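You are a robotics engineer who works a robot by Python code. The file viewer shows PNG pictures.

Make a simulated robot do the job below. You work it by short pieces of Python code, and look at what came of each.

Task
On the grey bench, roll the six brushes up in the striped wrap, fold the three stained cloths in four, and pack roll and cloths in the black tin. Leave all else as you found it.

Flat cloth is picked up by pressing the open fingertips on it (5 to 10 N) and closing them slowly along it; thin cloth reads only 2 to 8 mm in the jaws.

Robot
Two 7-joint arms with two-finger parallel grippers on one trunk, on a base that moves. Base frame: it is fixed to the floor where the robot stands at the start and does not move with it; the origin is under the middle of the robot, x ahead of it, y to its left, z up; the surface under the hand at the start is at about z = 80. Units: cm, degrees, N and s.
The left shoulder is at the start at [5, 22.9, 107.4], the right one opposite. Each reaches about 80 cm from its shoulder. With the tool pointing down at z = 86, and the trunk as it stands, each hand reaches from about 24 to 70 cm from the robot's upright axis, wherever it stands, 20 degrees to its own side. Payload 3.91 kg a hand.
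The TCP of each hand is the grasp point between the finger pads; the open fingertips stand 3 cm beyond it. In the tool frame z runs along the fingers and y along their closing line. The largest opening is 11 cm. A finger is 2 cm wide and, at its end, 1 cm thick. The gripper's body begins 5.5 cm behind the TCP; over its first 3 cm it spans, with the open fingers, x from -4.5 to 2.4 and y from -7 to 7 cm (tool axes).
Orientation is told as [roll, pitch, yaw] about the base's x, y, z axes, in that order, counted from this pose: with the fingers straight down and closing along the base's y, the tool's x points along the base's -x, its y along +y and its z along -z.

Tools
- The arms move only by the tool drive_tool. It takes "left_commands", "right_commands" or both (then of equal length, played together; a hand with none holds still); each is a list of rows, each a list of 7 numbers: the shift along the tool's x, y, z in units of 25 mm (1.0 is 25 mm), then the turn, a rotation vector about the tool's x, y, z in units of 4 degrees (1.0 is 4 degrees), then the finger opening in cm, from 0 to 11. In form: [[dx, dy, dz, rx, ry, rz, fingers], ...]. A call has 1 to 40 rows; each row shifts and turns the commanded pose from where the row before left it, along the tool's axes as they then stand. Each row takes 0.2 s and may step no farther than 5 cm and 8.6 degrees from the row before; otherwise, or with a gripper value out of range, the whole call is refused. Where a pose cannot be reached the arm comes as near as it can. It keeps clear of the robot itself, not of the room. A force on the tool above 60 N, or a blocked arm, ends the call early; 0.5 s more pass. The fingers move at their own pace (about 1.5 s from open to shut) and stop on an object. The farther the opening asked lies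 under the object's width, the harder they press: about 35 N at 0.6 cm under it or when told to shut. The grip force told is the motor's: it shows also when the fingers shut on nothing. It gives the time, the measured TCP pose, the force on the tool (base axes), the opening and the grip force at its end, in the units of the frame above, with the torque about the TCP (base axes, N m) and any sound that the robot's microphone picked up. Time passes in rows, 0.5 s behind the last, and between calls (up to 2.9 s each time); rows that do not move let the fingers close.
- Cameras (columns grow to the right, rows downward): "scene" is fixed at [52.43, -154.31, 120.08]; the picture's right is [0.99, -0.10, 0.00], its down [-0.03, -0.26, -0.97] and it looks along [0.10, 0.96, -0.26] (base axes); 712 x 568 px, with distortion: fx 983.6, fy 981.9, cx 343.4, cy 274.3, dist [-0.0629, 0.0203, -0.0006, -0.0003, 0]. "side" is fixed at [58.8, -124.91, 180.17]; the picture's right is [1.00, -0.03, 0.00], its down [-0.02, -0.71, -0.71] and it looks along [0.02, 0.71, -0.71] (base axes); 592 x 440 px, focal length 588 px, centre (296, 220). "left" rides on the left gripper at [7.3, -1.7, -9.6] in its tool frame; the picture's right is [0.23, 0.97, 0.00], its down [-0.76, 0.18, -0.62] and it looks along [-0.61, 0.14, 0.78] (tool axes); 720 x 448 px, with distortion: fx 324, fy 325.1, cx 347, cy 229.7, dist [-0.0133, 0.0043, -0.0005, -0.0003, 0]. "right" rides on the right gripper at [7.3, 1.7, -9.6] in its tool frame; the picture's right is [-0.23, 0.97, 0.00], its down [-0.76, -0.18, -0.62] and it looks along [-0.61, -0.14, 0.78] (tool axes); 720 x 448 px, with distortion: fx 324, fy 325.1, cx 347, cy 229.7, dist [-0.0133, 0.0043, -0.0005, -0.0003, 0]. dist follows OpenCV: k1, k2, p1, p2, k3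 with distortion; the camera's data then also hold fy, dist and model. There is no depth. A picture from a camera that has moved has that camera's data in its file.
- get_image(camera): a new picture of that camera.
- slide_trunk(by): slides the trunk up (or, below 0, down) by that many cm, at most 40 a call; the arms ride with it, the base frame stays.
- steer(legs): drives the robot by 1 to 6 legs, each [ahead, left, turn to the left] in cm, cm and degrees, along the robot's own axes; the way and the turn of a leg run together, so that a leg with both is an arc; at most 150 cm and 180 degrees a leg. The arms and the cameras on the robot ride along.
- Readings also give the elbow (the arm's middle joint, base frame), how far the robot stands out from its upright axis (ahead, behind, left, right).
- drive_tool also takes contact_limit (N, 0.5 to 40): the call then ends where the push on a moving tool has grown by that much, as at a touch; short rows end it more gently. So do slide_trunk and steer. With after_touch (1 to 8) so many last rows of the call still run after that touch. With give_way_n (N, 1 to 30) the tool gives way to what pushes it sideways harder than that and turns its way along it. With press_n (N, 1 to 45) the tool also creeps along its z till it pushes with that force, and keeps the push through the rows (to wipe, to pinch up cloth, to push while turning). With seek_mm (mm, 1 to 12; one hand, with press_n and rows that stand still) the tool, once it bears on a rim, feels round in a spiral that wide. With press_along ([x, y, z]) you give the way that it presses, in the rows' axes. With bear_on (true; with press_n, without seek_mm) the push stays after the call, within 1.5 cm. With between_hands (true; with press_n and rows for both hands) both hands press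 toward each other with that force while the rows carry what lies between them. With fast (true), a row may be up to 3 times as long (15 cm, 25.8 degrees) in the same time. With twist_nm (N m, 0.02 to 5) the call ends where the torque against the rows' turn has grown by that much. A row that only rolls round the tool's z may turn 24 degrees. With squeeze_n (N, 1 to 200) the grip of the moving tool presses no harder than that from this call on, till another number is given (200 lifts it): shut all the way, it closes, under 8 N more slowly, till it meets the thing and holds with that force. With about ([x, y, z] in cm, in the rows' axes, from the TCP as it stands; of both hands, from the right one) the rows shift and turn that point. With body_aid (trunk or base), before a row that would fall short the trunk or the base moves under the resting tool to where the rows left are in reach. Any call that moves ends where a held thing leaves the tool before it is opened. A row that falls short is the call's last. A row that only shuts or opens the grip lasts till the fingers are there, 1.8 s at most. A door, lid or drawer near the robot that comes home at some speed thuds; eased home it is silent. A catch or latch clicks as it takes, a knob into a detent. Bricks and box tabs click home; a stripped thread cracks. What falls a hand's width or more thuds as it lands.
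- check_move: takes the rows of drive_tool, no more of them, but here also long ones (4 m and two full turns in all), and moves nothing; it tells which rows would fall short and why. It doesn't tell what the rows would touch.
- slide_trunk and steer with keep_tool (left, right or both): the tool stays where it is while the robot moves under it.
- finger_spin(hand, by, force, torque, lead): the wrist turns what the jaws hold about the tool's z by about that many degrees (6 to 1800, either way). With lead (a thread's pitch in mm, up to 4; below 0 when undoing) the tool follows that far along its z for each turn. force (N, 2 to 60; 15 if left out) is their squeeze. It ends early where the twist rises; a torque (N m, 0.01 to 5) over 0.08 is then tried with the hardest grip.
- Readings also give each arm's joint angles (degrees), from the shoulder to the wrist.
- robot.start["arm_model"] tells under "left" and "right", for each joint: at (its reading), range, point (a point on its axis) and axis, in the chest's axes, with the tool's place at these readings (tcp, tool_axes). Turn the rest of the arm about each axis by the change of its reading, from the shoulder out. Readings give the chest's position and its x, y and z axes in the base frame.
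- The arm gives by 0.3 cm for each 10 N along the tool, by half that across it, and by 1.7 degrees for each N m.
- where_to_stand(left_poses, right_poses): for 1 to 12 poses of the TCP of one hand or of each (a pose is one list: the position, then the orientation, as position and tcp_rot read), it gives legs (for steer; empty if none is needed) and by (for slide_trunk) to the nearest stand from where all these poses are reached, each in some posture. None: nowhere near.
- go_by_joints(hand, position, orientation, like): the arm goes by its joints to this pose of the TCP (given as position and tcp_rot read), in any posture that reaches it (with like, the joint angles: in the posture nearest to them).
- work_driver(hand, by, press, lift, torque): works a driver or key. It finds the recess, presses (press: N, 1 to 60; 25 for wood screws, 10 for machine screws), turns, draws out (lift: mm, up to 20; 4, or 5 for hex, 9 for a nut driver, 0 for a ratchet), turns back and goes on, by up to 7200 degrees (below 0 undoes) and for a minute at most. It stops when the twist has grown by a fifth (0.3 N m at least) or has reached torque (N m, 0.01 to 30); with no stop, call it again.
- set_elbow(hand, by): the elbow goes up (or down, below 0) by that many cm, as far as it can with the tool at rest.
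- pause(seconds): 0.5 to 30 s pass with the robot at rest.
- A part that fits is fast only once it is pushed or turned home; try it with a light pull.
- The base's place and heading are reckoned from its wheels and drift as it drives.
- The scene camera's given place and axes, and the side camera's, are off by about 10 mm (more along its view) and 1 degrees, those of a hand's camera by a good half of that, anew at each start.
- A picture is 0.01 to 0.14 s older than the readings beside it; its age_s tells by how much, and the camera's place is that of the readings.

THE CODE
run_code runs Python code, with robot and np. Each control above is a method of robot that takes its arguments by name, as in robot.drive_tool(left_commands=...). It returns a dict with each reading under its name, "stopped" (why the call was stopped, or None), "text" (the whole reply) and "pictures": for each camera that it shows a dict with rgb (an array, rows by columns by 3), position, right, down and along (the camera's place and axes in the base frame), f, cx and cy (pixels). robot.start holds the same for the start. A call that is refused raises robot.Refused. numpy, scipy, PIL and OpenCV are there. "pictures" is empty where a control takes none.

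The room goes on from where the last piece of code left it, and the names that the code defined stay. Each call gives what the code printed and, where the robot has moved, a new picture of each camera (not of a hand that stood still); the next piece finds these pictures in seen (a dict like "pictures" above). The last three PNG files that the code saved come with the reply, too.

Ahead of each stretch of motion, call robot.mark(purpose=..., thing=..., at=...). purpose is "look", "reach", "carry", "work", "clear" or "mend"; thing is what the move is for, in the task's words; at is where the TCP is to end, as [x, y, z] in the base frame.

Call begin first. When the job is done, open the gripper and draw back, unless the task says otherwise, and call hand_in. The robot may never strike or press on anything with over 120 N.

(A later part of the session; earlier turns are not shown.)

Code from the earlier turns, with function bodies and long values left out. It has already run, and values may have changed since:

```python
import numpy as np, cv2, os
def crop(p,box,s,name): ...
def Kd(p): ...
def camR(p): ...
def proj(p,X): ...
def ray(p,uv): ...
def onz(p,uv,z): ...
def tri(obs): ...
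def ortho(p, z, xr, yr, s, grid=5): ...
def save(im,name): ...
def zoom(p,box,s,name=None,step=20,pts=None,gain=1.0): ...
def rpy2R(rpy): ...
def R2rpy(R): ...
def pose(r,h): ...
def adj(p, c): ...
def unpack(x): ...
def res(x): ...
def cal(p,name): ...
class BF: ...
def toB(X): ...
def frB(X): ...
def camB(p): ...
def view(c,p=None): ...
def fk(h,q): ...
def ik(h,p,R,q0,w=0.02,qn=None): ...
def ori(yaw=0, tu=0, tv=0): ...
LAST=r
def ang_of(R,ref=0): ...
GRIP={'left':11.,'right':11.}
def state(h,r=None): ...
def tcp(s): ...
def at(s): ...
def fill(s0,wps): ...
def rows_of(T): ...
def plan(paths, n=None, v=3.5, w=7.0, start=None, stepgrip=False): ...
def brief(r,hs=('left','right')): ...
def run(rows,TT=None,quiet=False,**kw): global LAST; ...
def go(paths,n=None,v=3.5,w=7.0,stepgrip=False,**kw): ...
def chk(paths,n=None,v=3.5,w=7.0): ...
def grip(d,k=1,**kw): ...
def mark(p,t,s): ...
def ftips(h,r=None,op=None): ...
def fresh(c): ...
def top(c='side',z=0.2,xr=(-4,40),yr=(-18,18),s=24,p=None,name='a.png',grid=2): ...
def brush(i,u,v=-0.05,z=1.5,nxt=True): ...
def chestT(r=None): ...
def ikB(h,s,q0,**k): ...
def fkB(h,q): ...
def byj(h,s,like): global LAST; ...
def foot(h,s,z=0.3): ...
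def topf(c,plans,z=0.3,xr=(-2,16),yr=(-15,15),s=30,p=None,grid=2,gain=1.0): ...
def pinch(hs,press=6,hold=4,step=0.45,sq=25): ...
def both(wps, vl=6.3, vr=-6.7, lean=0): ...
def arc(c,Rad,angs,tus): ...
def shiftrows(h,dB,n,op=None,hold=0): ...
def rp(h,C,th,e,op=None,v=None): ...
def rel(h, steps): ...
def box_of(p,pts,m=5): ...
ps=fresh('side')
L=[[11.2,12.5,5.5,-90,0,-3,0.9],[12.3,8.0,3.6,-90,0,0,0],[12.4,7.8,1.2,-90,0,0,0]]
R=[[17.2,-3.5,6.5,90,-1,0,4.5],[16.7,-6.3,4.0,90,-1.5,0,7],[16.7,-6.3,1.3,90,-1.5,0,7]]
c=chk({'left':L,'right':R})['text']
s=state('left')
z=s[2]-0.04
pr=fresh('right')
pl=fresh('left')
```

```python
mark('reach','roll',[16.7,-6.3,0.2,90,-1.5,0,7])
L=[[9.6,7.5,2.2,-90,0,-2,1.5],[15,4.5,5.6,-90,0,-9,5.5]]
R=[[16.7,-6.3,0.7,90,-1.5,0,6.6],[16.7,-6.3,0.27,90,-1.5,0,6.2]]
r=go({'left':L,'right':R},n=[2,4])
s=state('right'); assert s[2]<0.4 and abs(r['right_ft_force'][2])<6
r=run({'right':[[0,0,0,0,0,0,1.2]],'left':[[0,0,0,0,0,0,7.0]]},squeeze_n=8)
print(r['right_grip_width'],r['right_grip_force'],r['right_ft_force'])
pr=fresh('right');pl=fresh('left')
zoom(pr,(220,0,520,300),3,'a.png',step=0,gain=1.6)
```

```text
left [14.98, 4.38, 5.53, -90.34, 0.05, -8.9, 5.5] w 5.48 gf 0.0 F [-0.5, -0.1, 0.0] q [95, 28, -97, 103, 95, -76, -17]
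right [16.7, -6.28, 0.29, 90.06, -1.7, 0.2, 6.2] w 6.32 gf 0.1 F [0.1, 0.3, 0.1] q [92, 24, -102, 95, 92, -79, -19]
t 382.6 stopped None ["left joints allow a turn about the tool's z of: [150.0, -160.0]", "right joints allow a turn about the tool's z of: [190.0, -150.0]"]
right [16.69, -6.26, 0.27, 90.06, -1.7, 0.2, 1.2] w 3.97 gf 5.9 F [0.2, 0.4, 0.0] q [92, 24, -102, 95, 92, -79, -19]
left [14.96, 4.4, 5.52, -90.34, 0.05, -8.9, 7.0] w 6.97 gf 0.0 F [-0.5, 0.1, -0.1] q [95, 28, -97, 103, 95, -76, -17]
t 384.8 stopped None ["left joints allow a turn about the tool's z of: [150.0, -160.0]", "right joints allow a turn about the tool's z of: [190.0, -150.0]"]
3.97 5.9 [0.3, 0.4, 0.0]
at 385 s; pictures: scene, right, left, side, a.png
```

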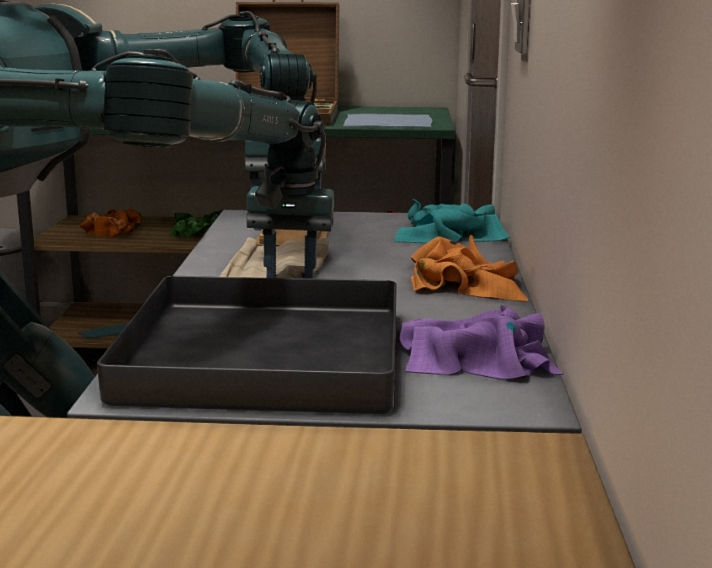

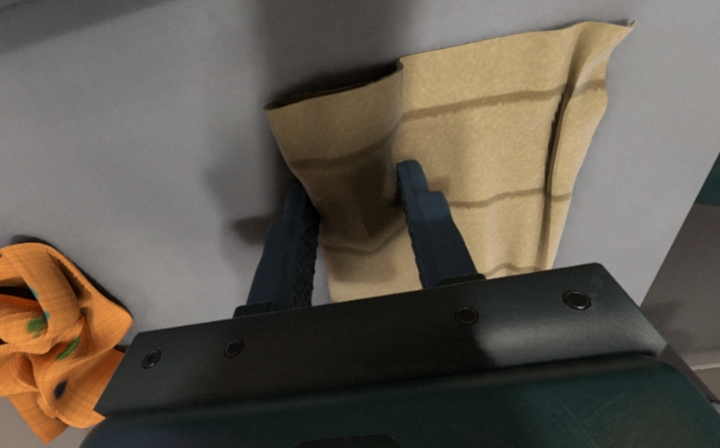

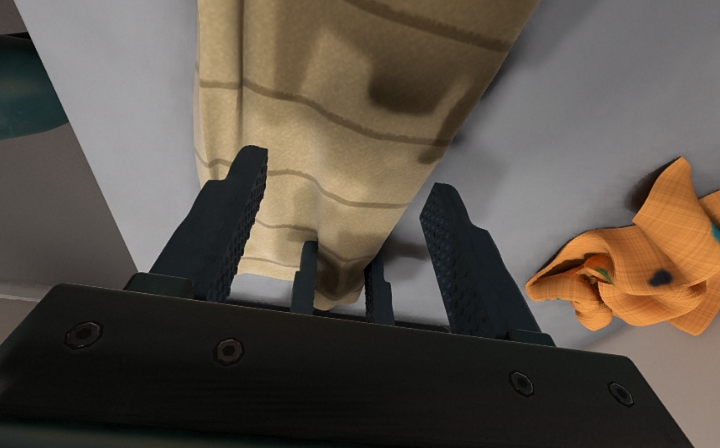

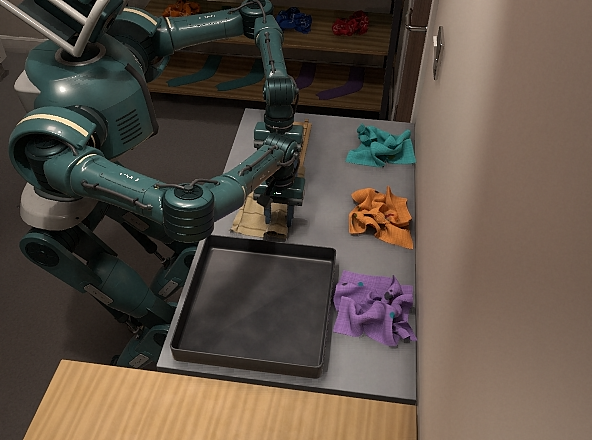

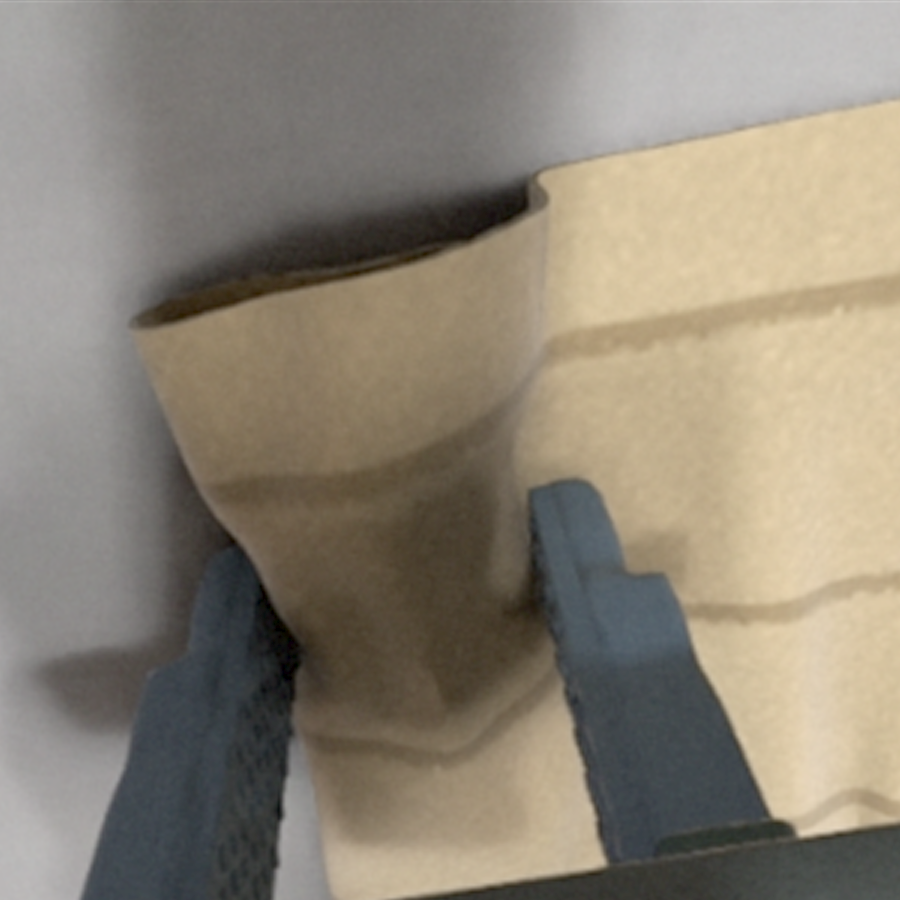

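```python
r=grip({'right':0},k=1,squeeze_n=9)
print(r['right_grip_width'],r['right_grip_force'],r['right_ft_force'])
pr=fresh('right');pl=fresh('left')
zoom(pr,(220,0,520,300),3,'a.png',step=0,gain=1.6)
save(topf('left',[],z=1.2,xr=(4,26),yr=(-12,12),s=36,p=pl,gain=1.3),'b.png')
```

```text
right [16.69, -6.26, 0.27, 90.06, -1.7, 0.2, 0.0] w 3.97 gf 5.6 F [0.0, 0.4, 0.1] q [92, 24, -102, 95, 92, -79, -19]
t 385.2 stopped None ["right joints allow a turn about the tool's z of: [190.0, -150.0]"]
3.97 5.6 [0.1, 0.4, 0.1]
at 385 s; pictures: scene, side, a.png, b.png
```

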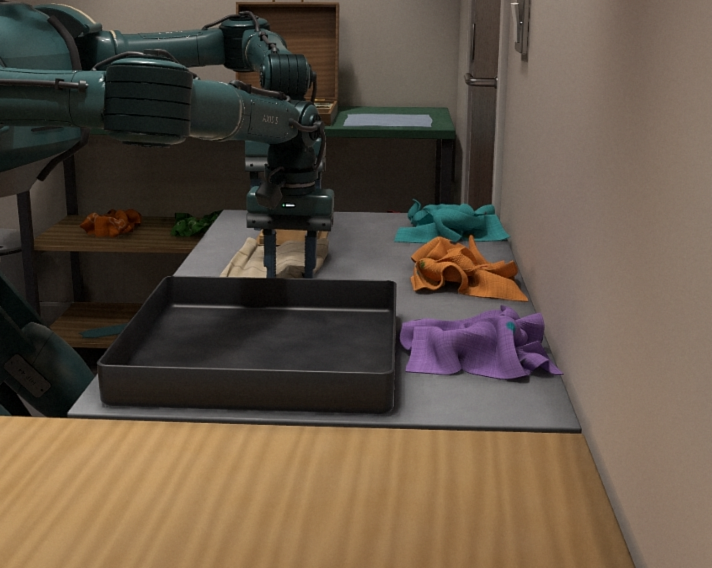

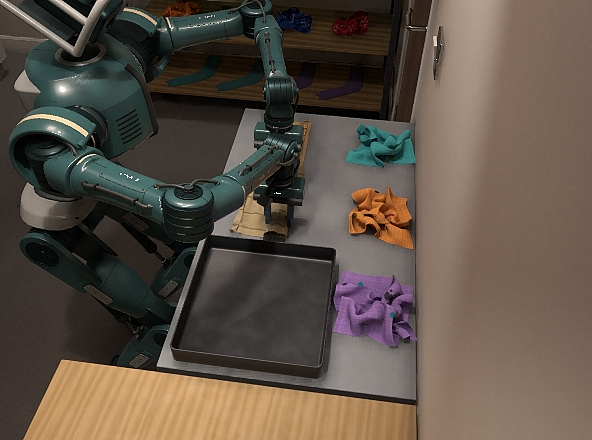

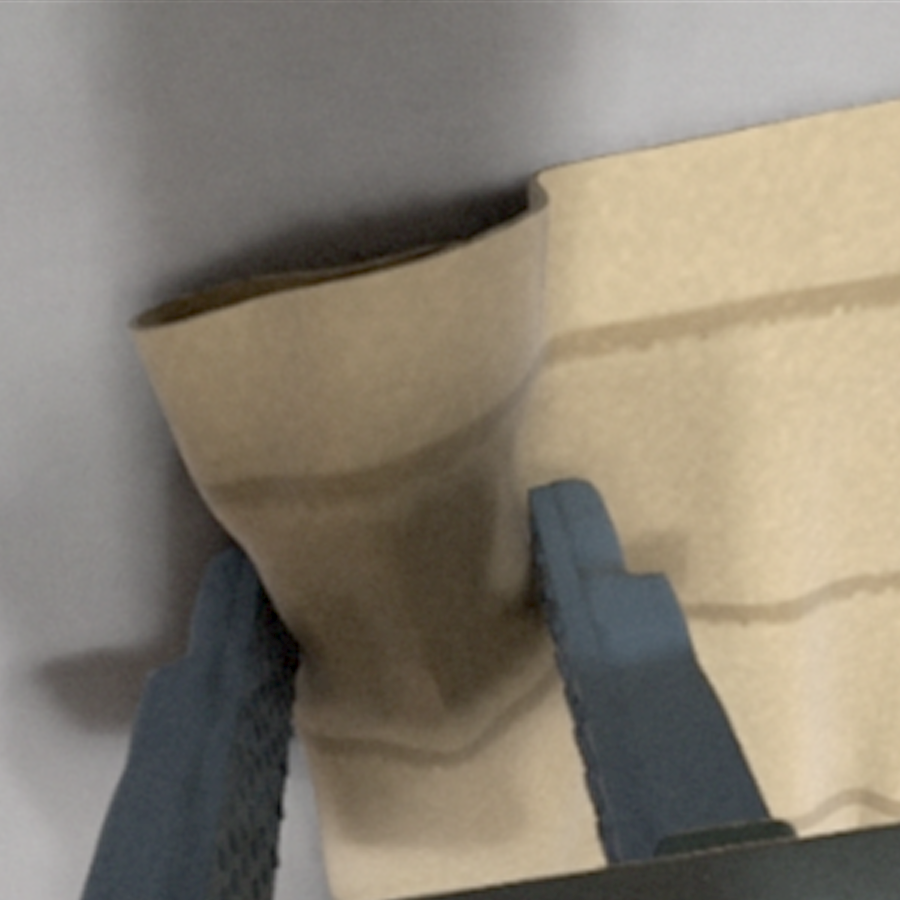

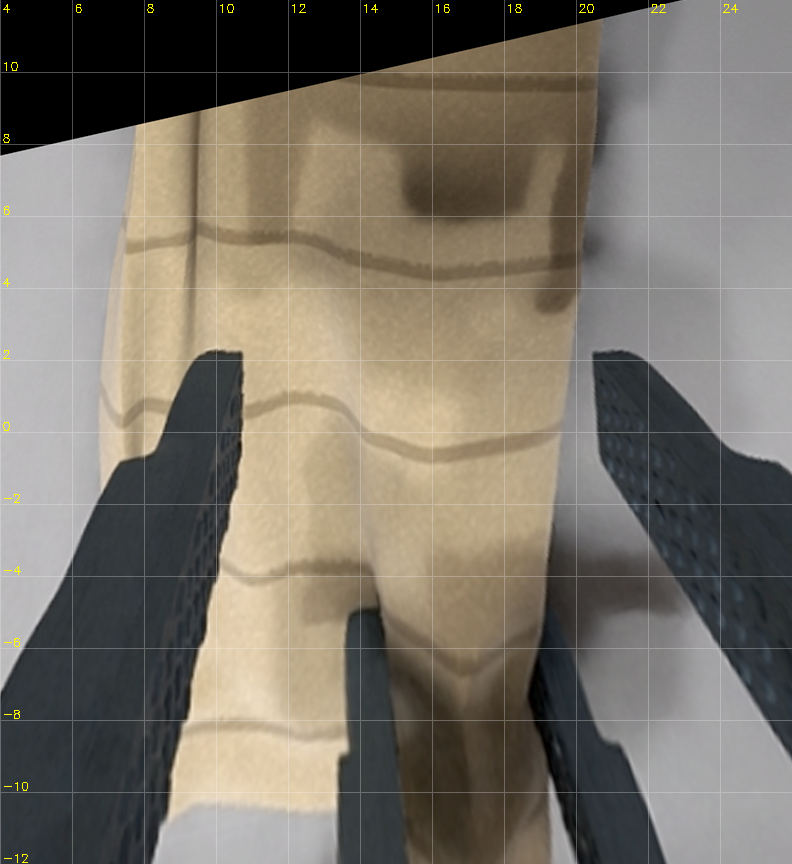

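```python
mark('mend','roll',[16.7,-7.0,3.2,90,-1.5,0,0])
L=[[16.3,3.0,5.4,-90,0,-10,7.4]]
R=[[16.7,-6.5,3.3,90,-1.5,0,0]]
r=go({'left':L,'right':R},n=[7])
print(r['right_grip_width'],r['right_grip_force'],r['right_ft_force'])
pr=fresh('right');pl=fresh('left')
zoom(fresh('scene'),(200,190,380,300),6,'a.png',step=0,gain=1.3)
save(topf('left',[[16.9,2,0.6,-90,0,-10,7.4]],z=2.6,xr=(4,26),yr=(-12,12),s=36,p=pl,gain=1.3),'b.png')
zoom(fresh('side'),(220,150,340,260),7,'c.png',step=0,gain=1.5)
```

```text
left [16.25, 3.12, 5.45, -89.83, 0.13, -9.9, 7.4] w 7.26 gf 0.0 F [-0.8, 0.1, -0.2] q [94, 26, -96, 99, 96, -76, -18]
right [16.7, -6.5, 3.21, 90.05, -1.1, -0.2, 0.0] w 2.89 gf 0.0 F [0.2, 0.3, -0.2] q [94, 24, -100, 96, 94, -82, -19]
t 386.8 stopped stopped in row 7 (right hand): the held thing left the tool; the commanded pose is now the measured one ["left joints allow a turn about the tool's z of: [150.0, -140.0]", "right joints allow a turn about the tool's z of: [190.0, -150.0]", 'stopped in row 7 (right hand): the held thing left the tool; the commanded pose is now the measured one']
2.89 0.0 [0.3, 0.3, -0.2]
at 388 s; pictures: scene, right, left, side, a.png, b.png, c.png
```

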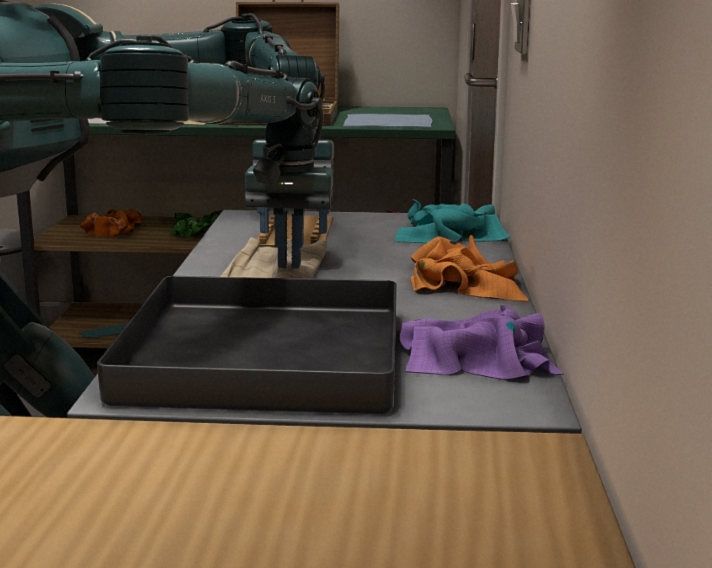

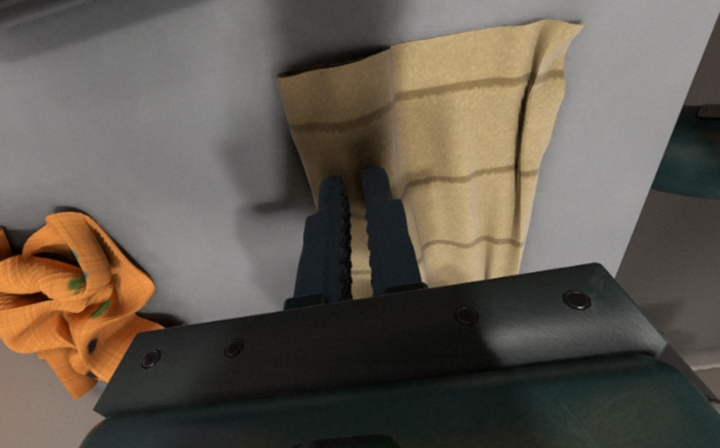

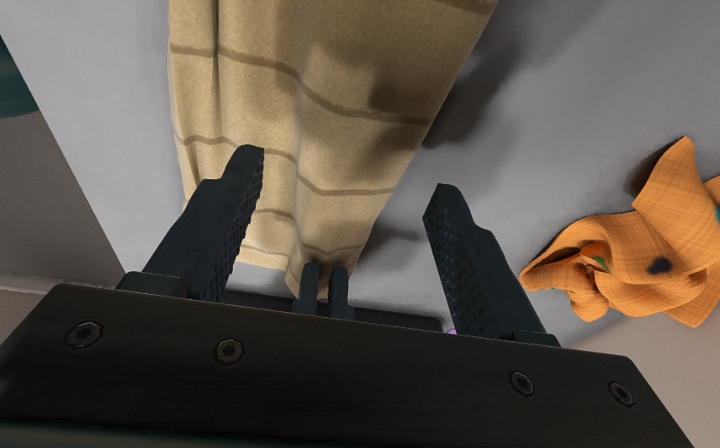

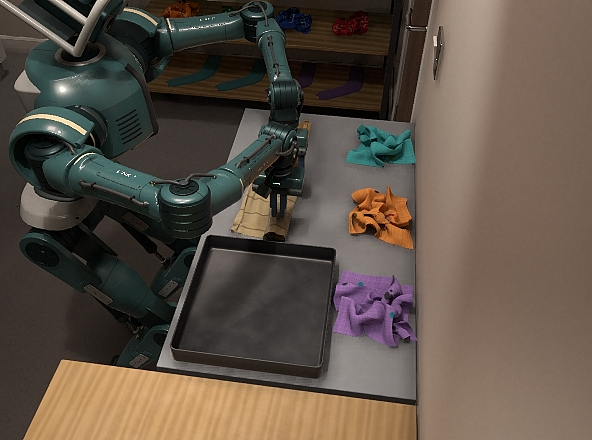

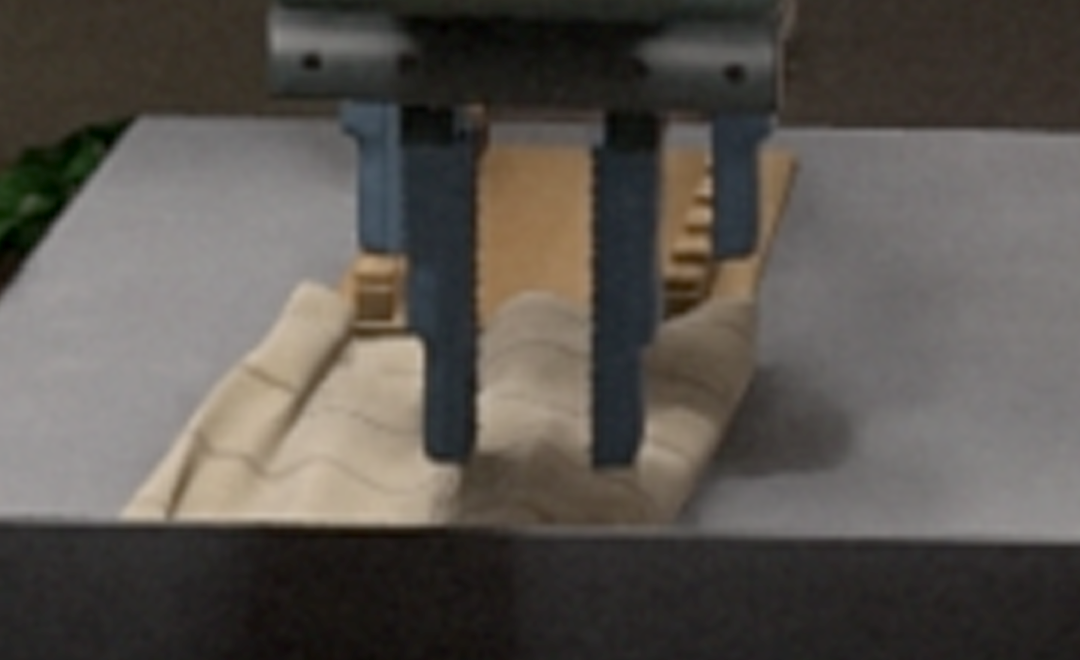

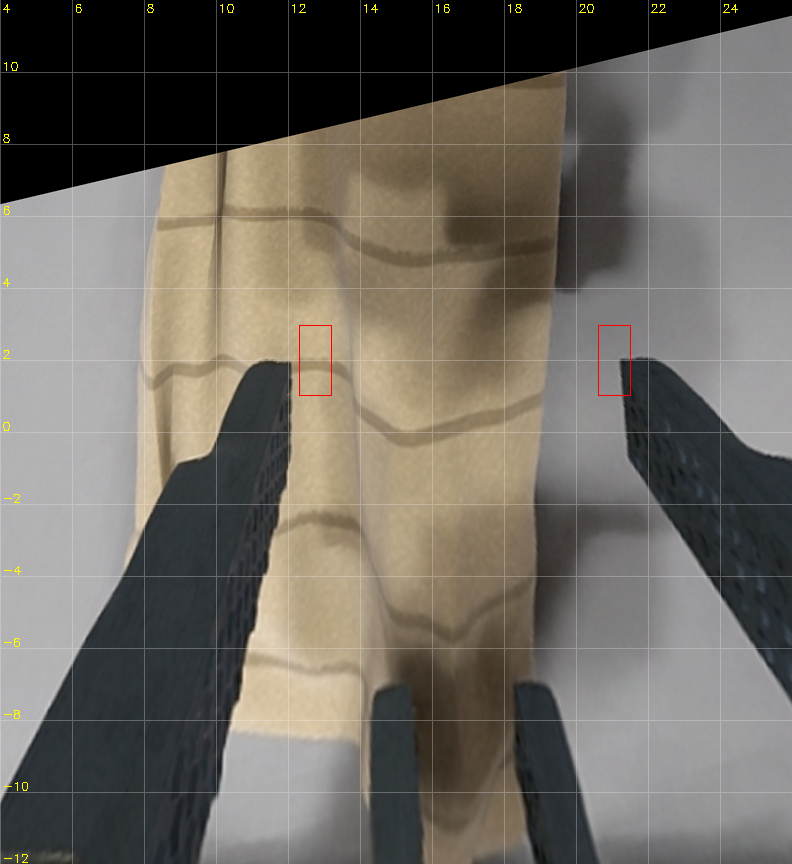

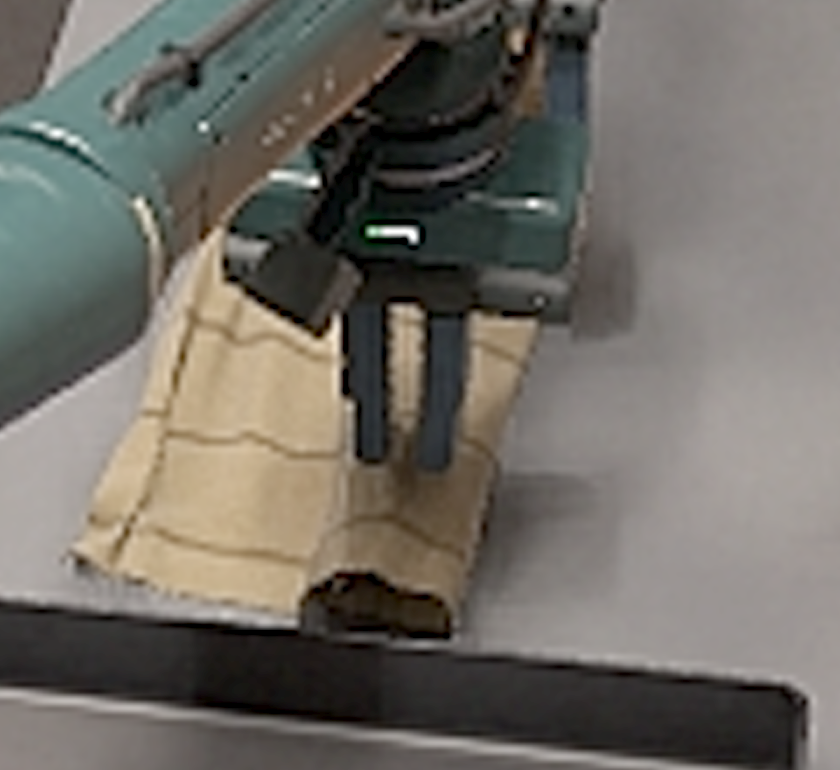

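```python
GRIP['right']=0.0
mark('mend','roll',[16.7,2.0,0.38,-90,-1.8,0,7.4])
L=[[16.7,2.2,3.4,-90,-1,-3,7.6],[16.7,2.0,1.1,-90,-1.8,0,7.6]]
R=[[16.5,-8.0,4.6,90,0,5,2.0],[16.3,-9.3,5.2,90,0,8,4.0]]
r=go({'left':L,'right':R},n=[3,4],squeeze_n=25)
r=go({'left':[[16.7,2.0,0.3,-90,-1.8,0,7.6]]},n=[5],contact_limit=2.5)
s=state('left'); print(s); assert s[2]<0.5
r=grip({'left':0},k=1,squeeze_n=10)
print(r['left_grip_width'],r['left_grip_force'],r['left_ft_force'])
r=robot.pause(seconds=0.6); LAST=r
print(r['left_grip_width'],r['left_grip_force'],r['left_ft_force'])
pr=fresh('right');pl=fresh('left')
zoom(fresh('scene'),(200,190,380,300),6,'a.png',step=0,gain=1.3)
zoom(fresh('side'),(220,150,340,260),7,'c.png',step=0,gain=1.5)
```

```text
left [16.71, 2.02, 1.05, -89.85, -1.7, -0.0, 7.6] w 7.56 gf 0.1 F [-0.6, 0.1, 0.1] q [92, 16, -100, 90, 93, -80, -17]
right [16.26, -9.32, 5.19, 89.96, -0.09, 7.9, 4.0] w 3.97 gf 0.1 F [0.0, 0.4, -0.3] q [94, 36, -97, 104, 95, -78, -23]
t 390.0 stopped None ["left joints allow a turn about the tool's z of: [150.0, -190.0]", "right joints allow a turn about the tool's z of: [160.0, -150.0]"]
left [16.74, 2.01, 0.35, -89.85, -1.6, -0.0, 7.6] w 7.56 gf 0.1 F [-0.7, -0.1, 0.8] q [91, 16, -101, 90, 92, -80, -17]
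t 391.4 stopped None ["left joints allow a turn about the tool's z of: [150.0, -190.0]"]
[ 1.67350655e+01  2.00608687e+00  3.51169655e-01 -8.98500585e+01
 -1.59999452e+00 -4.18824103e-03  7.60000000e+00]
left [16.71, 1.98, 0.36, -90.35, -1.8, -0.09, 0.0] w 2.16 gf 3.8 F [-0.7, -0.0, 0.9] q [91, 16, -101, 90, 92, -80, -17]
t 395.5 stopped None ["left joints allow a turn about the tool's z of: [150.0, -190.0]"]
2.16 3.8 [-0.7, 0.1, 0.9]
2.11 9.5 [-0.6, 0.0, 0.1]
at 396 s; pictures: scene, right, left, side, a.png, c.png
```

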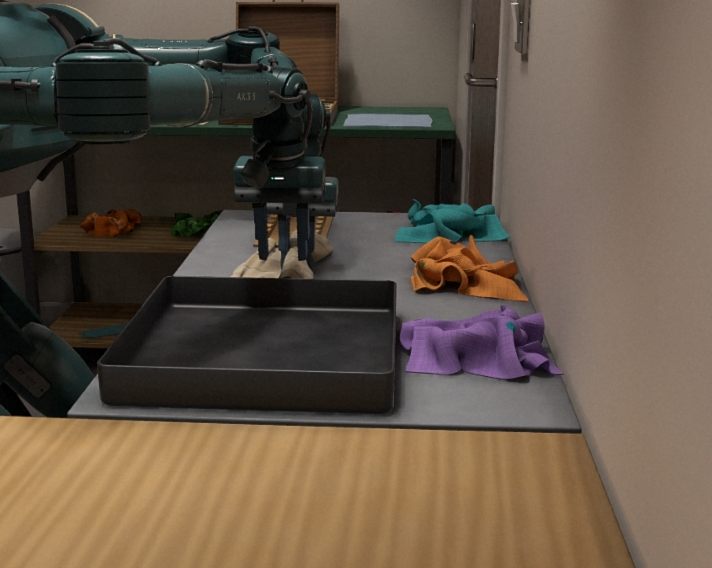

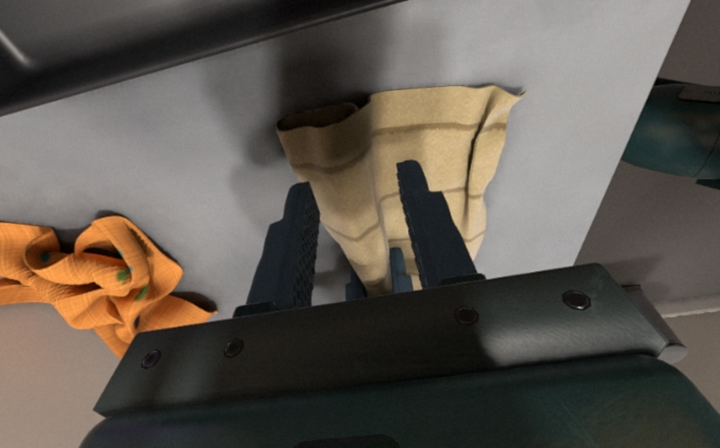

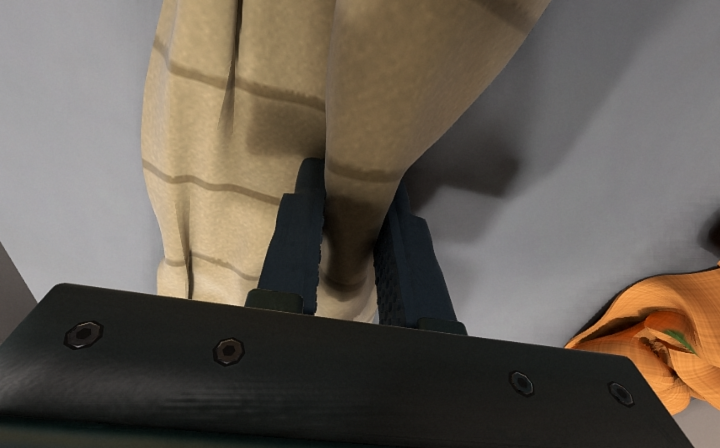

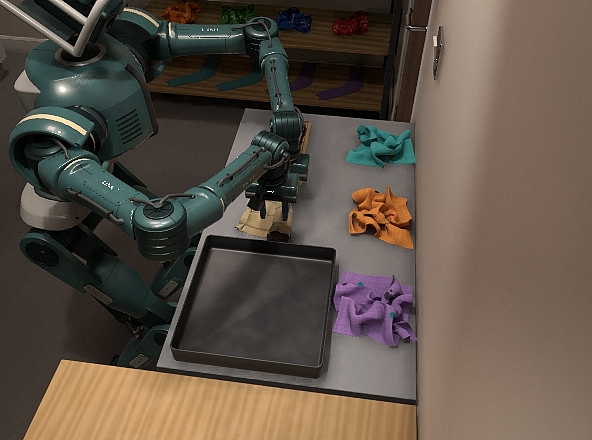

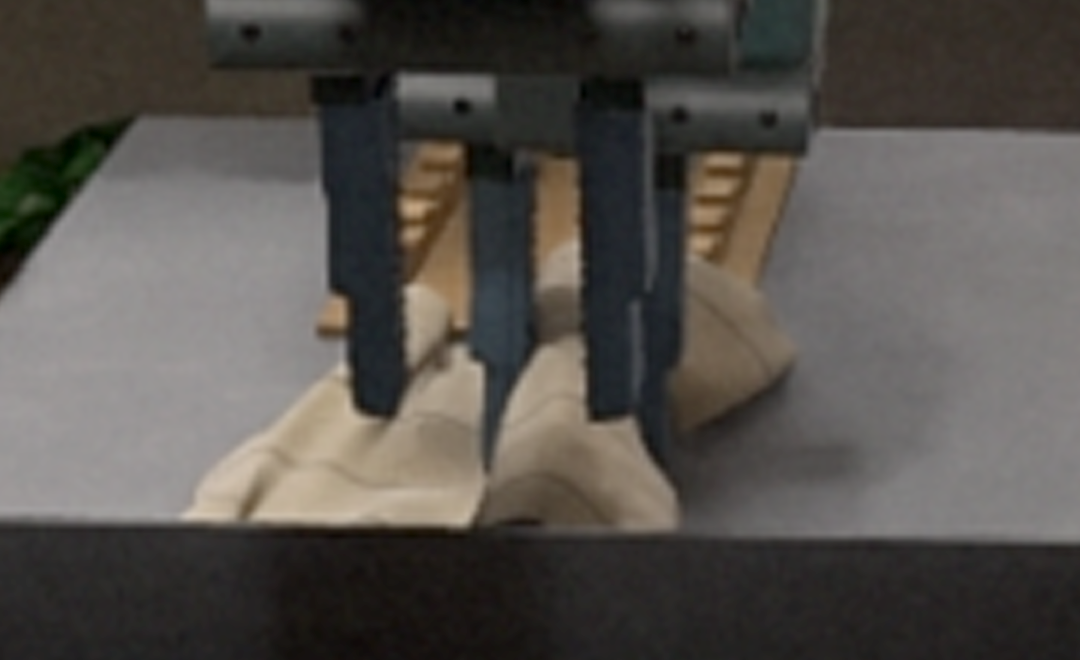

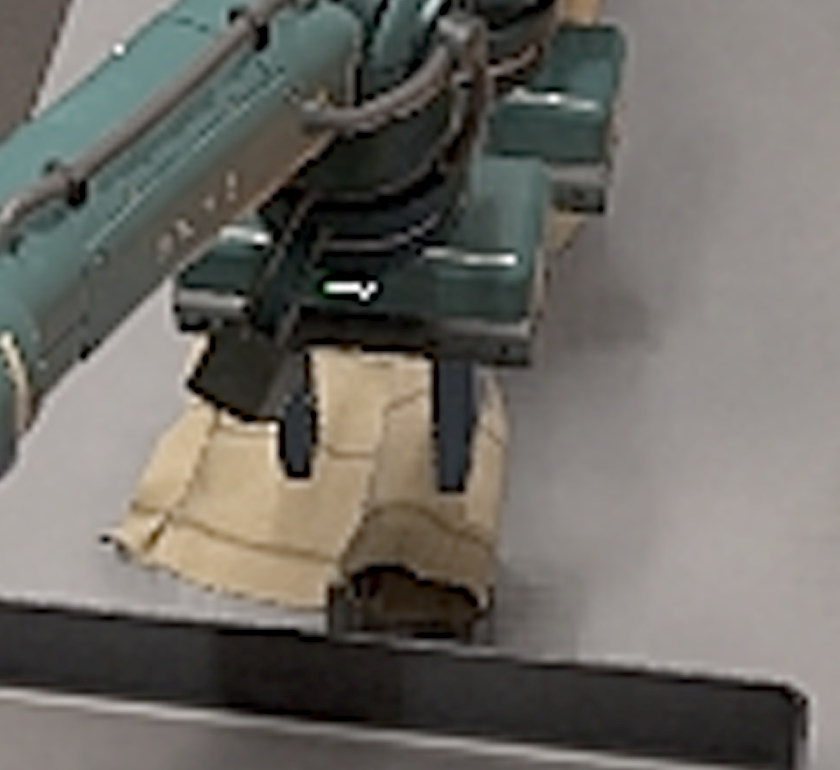

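```python
pr=fresh('right');pl=fresh('left')
save(topf('left',[],z=0.5,xr=(2,26),yr=(-10,10),s=36,p=pl,gain=1.3),'a.png')
save(topf('right',[],z=0.5,xr=(2,26),yr=(-16,6),s=36,p=pr,gain=1.4),'b.png')
R=[[11,-9.5,5.5,62,12,6,7],[8.6,-3,3.6,15,34,2,10],[9.2,1.0,1.6,0,40,0,10.5],[9.2,1,0.8,0,40,0,10.5],[5,1,0.8,0,40,0,10.5]]
print(chk({'right':R})['text'])
```

```text
21 rows: every row is in reach
every row is in reach
at 396 s; pictures: scene, side, a.png, b.png
```

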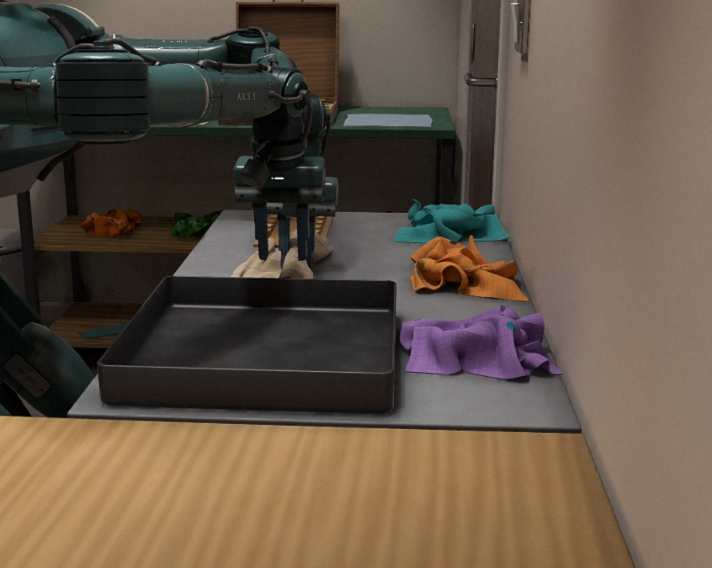

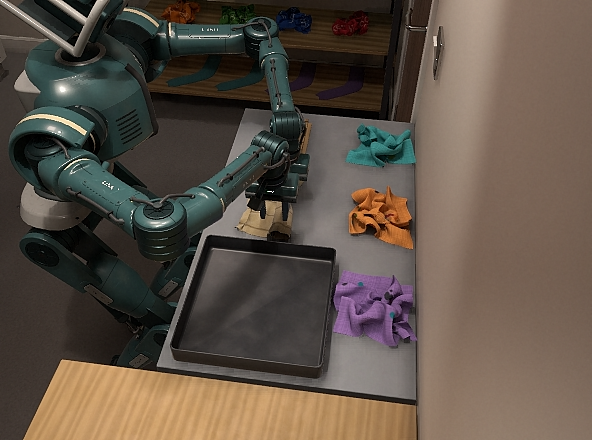

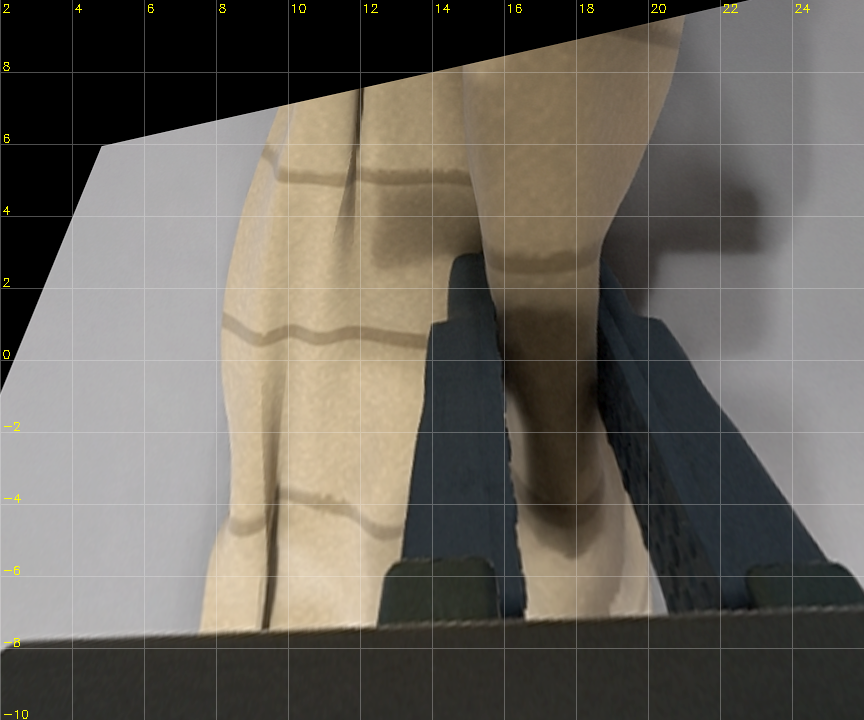

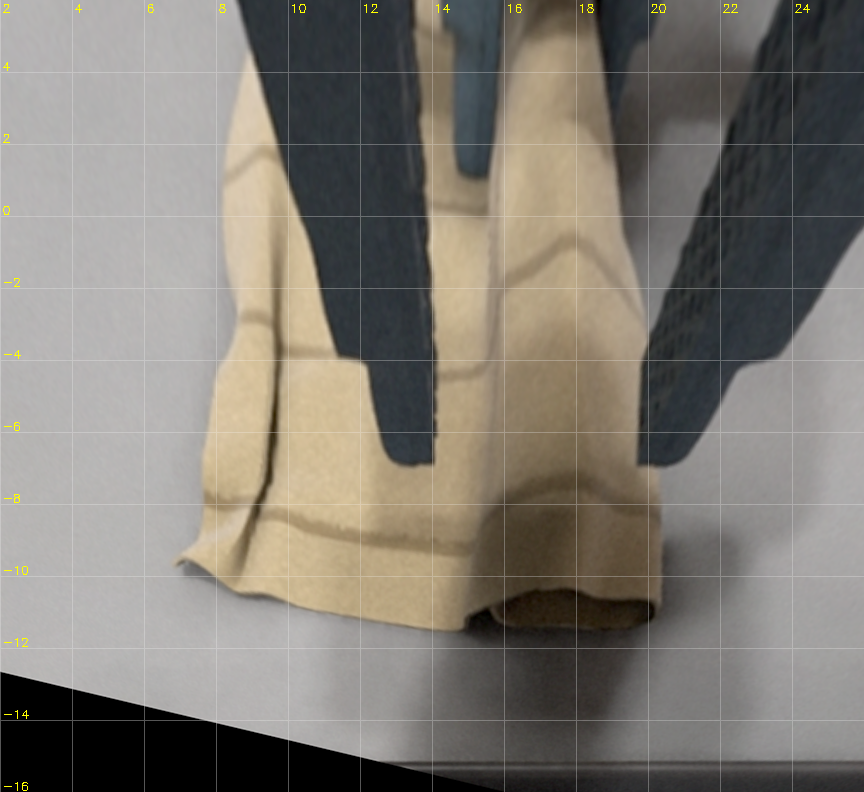

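```python
mark('mend','striped wrap',[11.2,1.0,1.0,0,44,0,10.5])
R=[[10.5,-9.5,5.5,62,12,6,7],[8.4,-3,3.8,15,36,2,10],[11.1,1.0,1.9,0,44,0,10.5]]
c=chk({'right':R+[[11.2,1,0.8,0,44,0,10.5]]})['text']; print(c)
assert 'every row is in reach' in c
r=go({'right':R},squeeze_n=25)
print(r['left_grip_width'],r['left_grip_force'])
pr=fresh('right');pl=fresh('left')
zoom(fresh('scene'),(130,140,380,300),4,'a.png',step=0,gain=1.3)
```

```text
19 rows: every row is in reach
every row is in reach
right [11.17, 1.01, 1.95, -0.18, 44.2, 0.13, 10.5] w 10.56 gf 0.0 F [0.3, 0.2, -0.4] q [81, 10, -105, 124, 34, -101, 115]
t 400.3 stopped None ["right joints allow a turn about the tool's z of: [120.0, -210.0]"]
2.11 9.2
at 400 s; pictures: scene, right, side, a.png
```

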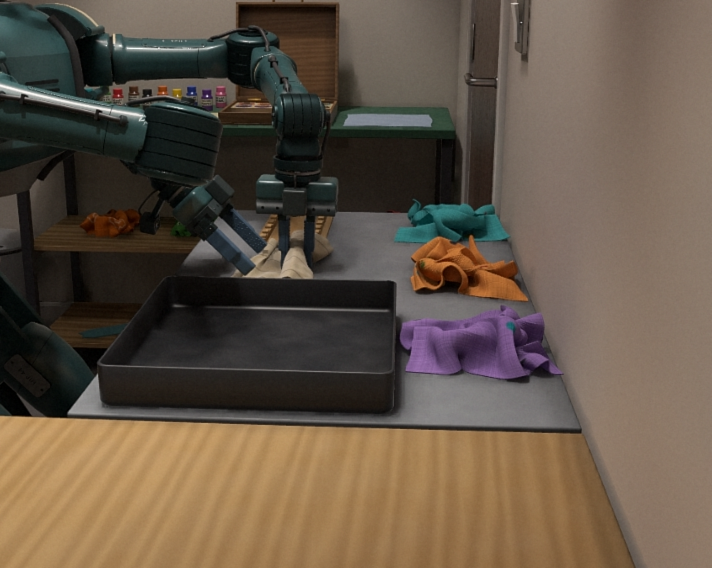

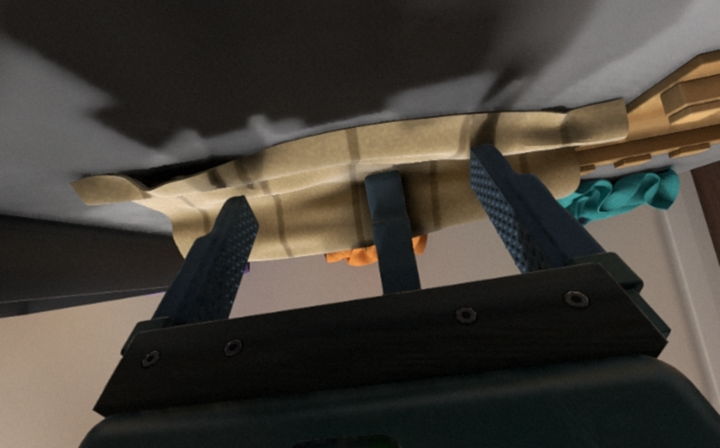

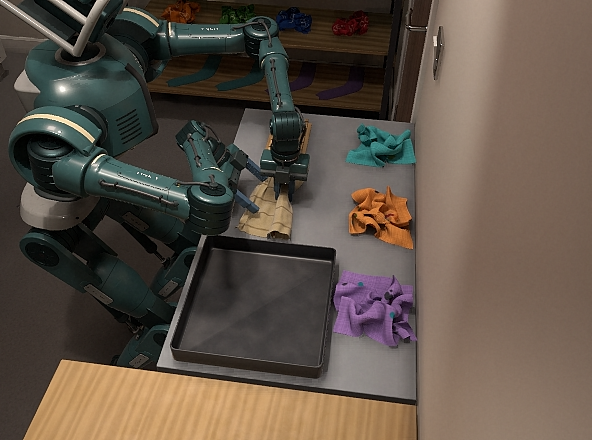

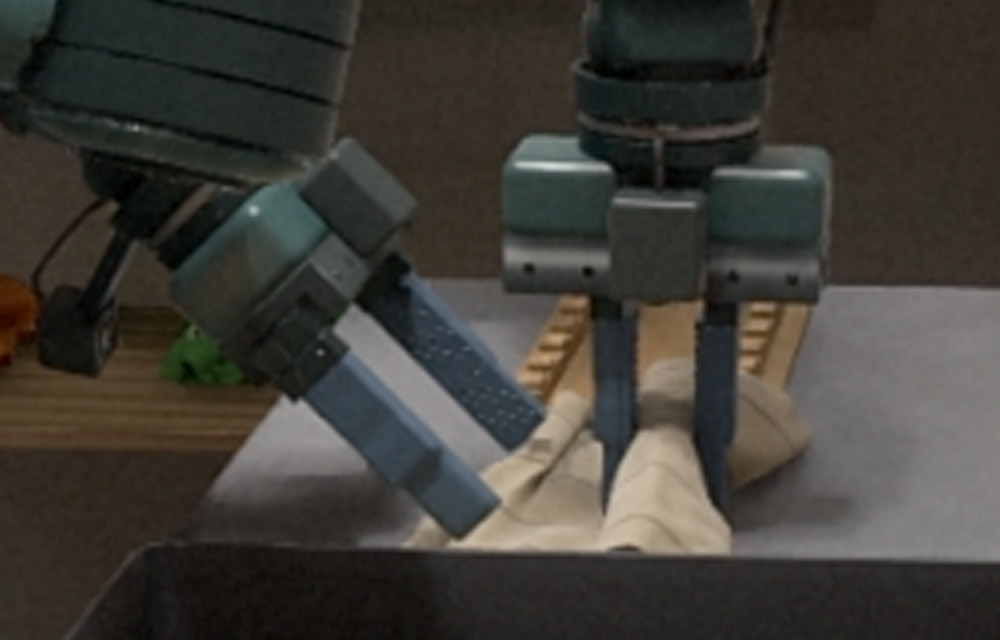

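```python
r=go({'right':[[11.9,1.0,2.6,0,44,0,10.5],[13.0,1.0,2.2,0,44,0,10.5],[13.0,1.0,1.5,0,44,0,10.5]]},n=[2,2,2])
r=go({'right':[[13.0,1.0,0.6,0,44,0,10.5]]},n=[6],contact_limit=4)
s=state('right'); print(s); assert s[2]<1.4
GRIP['left']=2.11
r=go({'left':[[16.7,2.0,0.58,-90,-1,0,2.65]]},n=[2],stepgrip=True)
print(r['left_grip_width'],r['left_grip_force'])
mark('mend','striped wrap',[10.0,1.0,1.0,0,44,0,10.5])
rows={'right':rel('right',[((-0.4,0,0),10.5)]*7)}
Rm=tcp(state('right'))[1]
r=run(rows,press_n=5,press_along=list(Rm.T@np.array([0,0,-1.])))
print(r['left_ft_force'],r['left_grip_width'],r['left_grip_force'])
pr=fresh('right');pl=fresh('left')
zoom(fresh('scene'),(200,190,380,300),6,'a.png',step=0,gain=1.3)
save(topf('left',[],z=0.5,xr=(2,26),yr=(-10,10),s=36,p=pl,gain=1.3),'b.png')
zoom(fresh('side'),(220,150,340,260),7,'c.png',step=0,gain=1.5)
```

```text
right [12.92, 0.99, 1.49, 0.18, 43.8, -0.13, 10.5] w 10.45 gf 0.0 F [0.4, 0.3, -0.4] q [82, 11, -105, 121, 34, -98, 113]
t 402.5 stopped None ["right joints allow a turn about the tool's z of: [130.0, -210.0]"]
right [12.99, 1.03, 1.09, -0.11, 44.0, 0.1, 10.5] w 10.45 gf 0.0 F [0.5, -0.0, 1.1] q [81, 11, -106, 121, 33, -98, 114]
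t 404.1 stopped stopped in row 5 (right hand): the force on the tool changed by as much as was asked; the commanded pose now lies on the row's line, as far along as the tool got ["right joints allow a turn about the tool's z of: [130.0, -200.0]", "stopped in row 5 (right hand): the force on the tool changed by as much as was asked; the commanded pose now lies on the row's line, as far along as the tool got"]
[12.9940187   1.02829007  1.09199375 -0.10790106 44.00027853  0.09580095
 10.5       ]
left [16.67, 1.99, 0.57, -89.85, -1.0, -0.0, 2.65] w 2.7 gf 0.3 F [-0.4, -0.1, -0.2] q [91, 16, -101, 91, 92, -80, -16]
t 404.8 stopped None ["left joints allow a turn about the tool's z of: [150.0, -190.0]"]
2.7 0.3
right [10.36, 1.03, 1.04, -0.75, 44.51, 0.26, 10.5] w 10.45 gf 0.0 F [3.2, -0.1, 5.3] q [80, 10, -106, 124, 32, -102, 117]
t 406.7 stopped None ["right joints allow a turn about the tool's z of: [120.0, -200.0]"]
[-1.9, 0.8, -0.1] 2.62 0.4
at 408 s; pictures: scene, right, left, side, a.png, b.png, c.png
```

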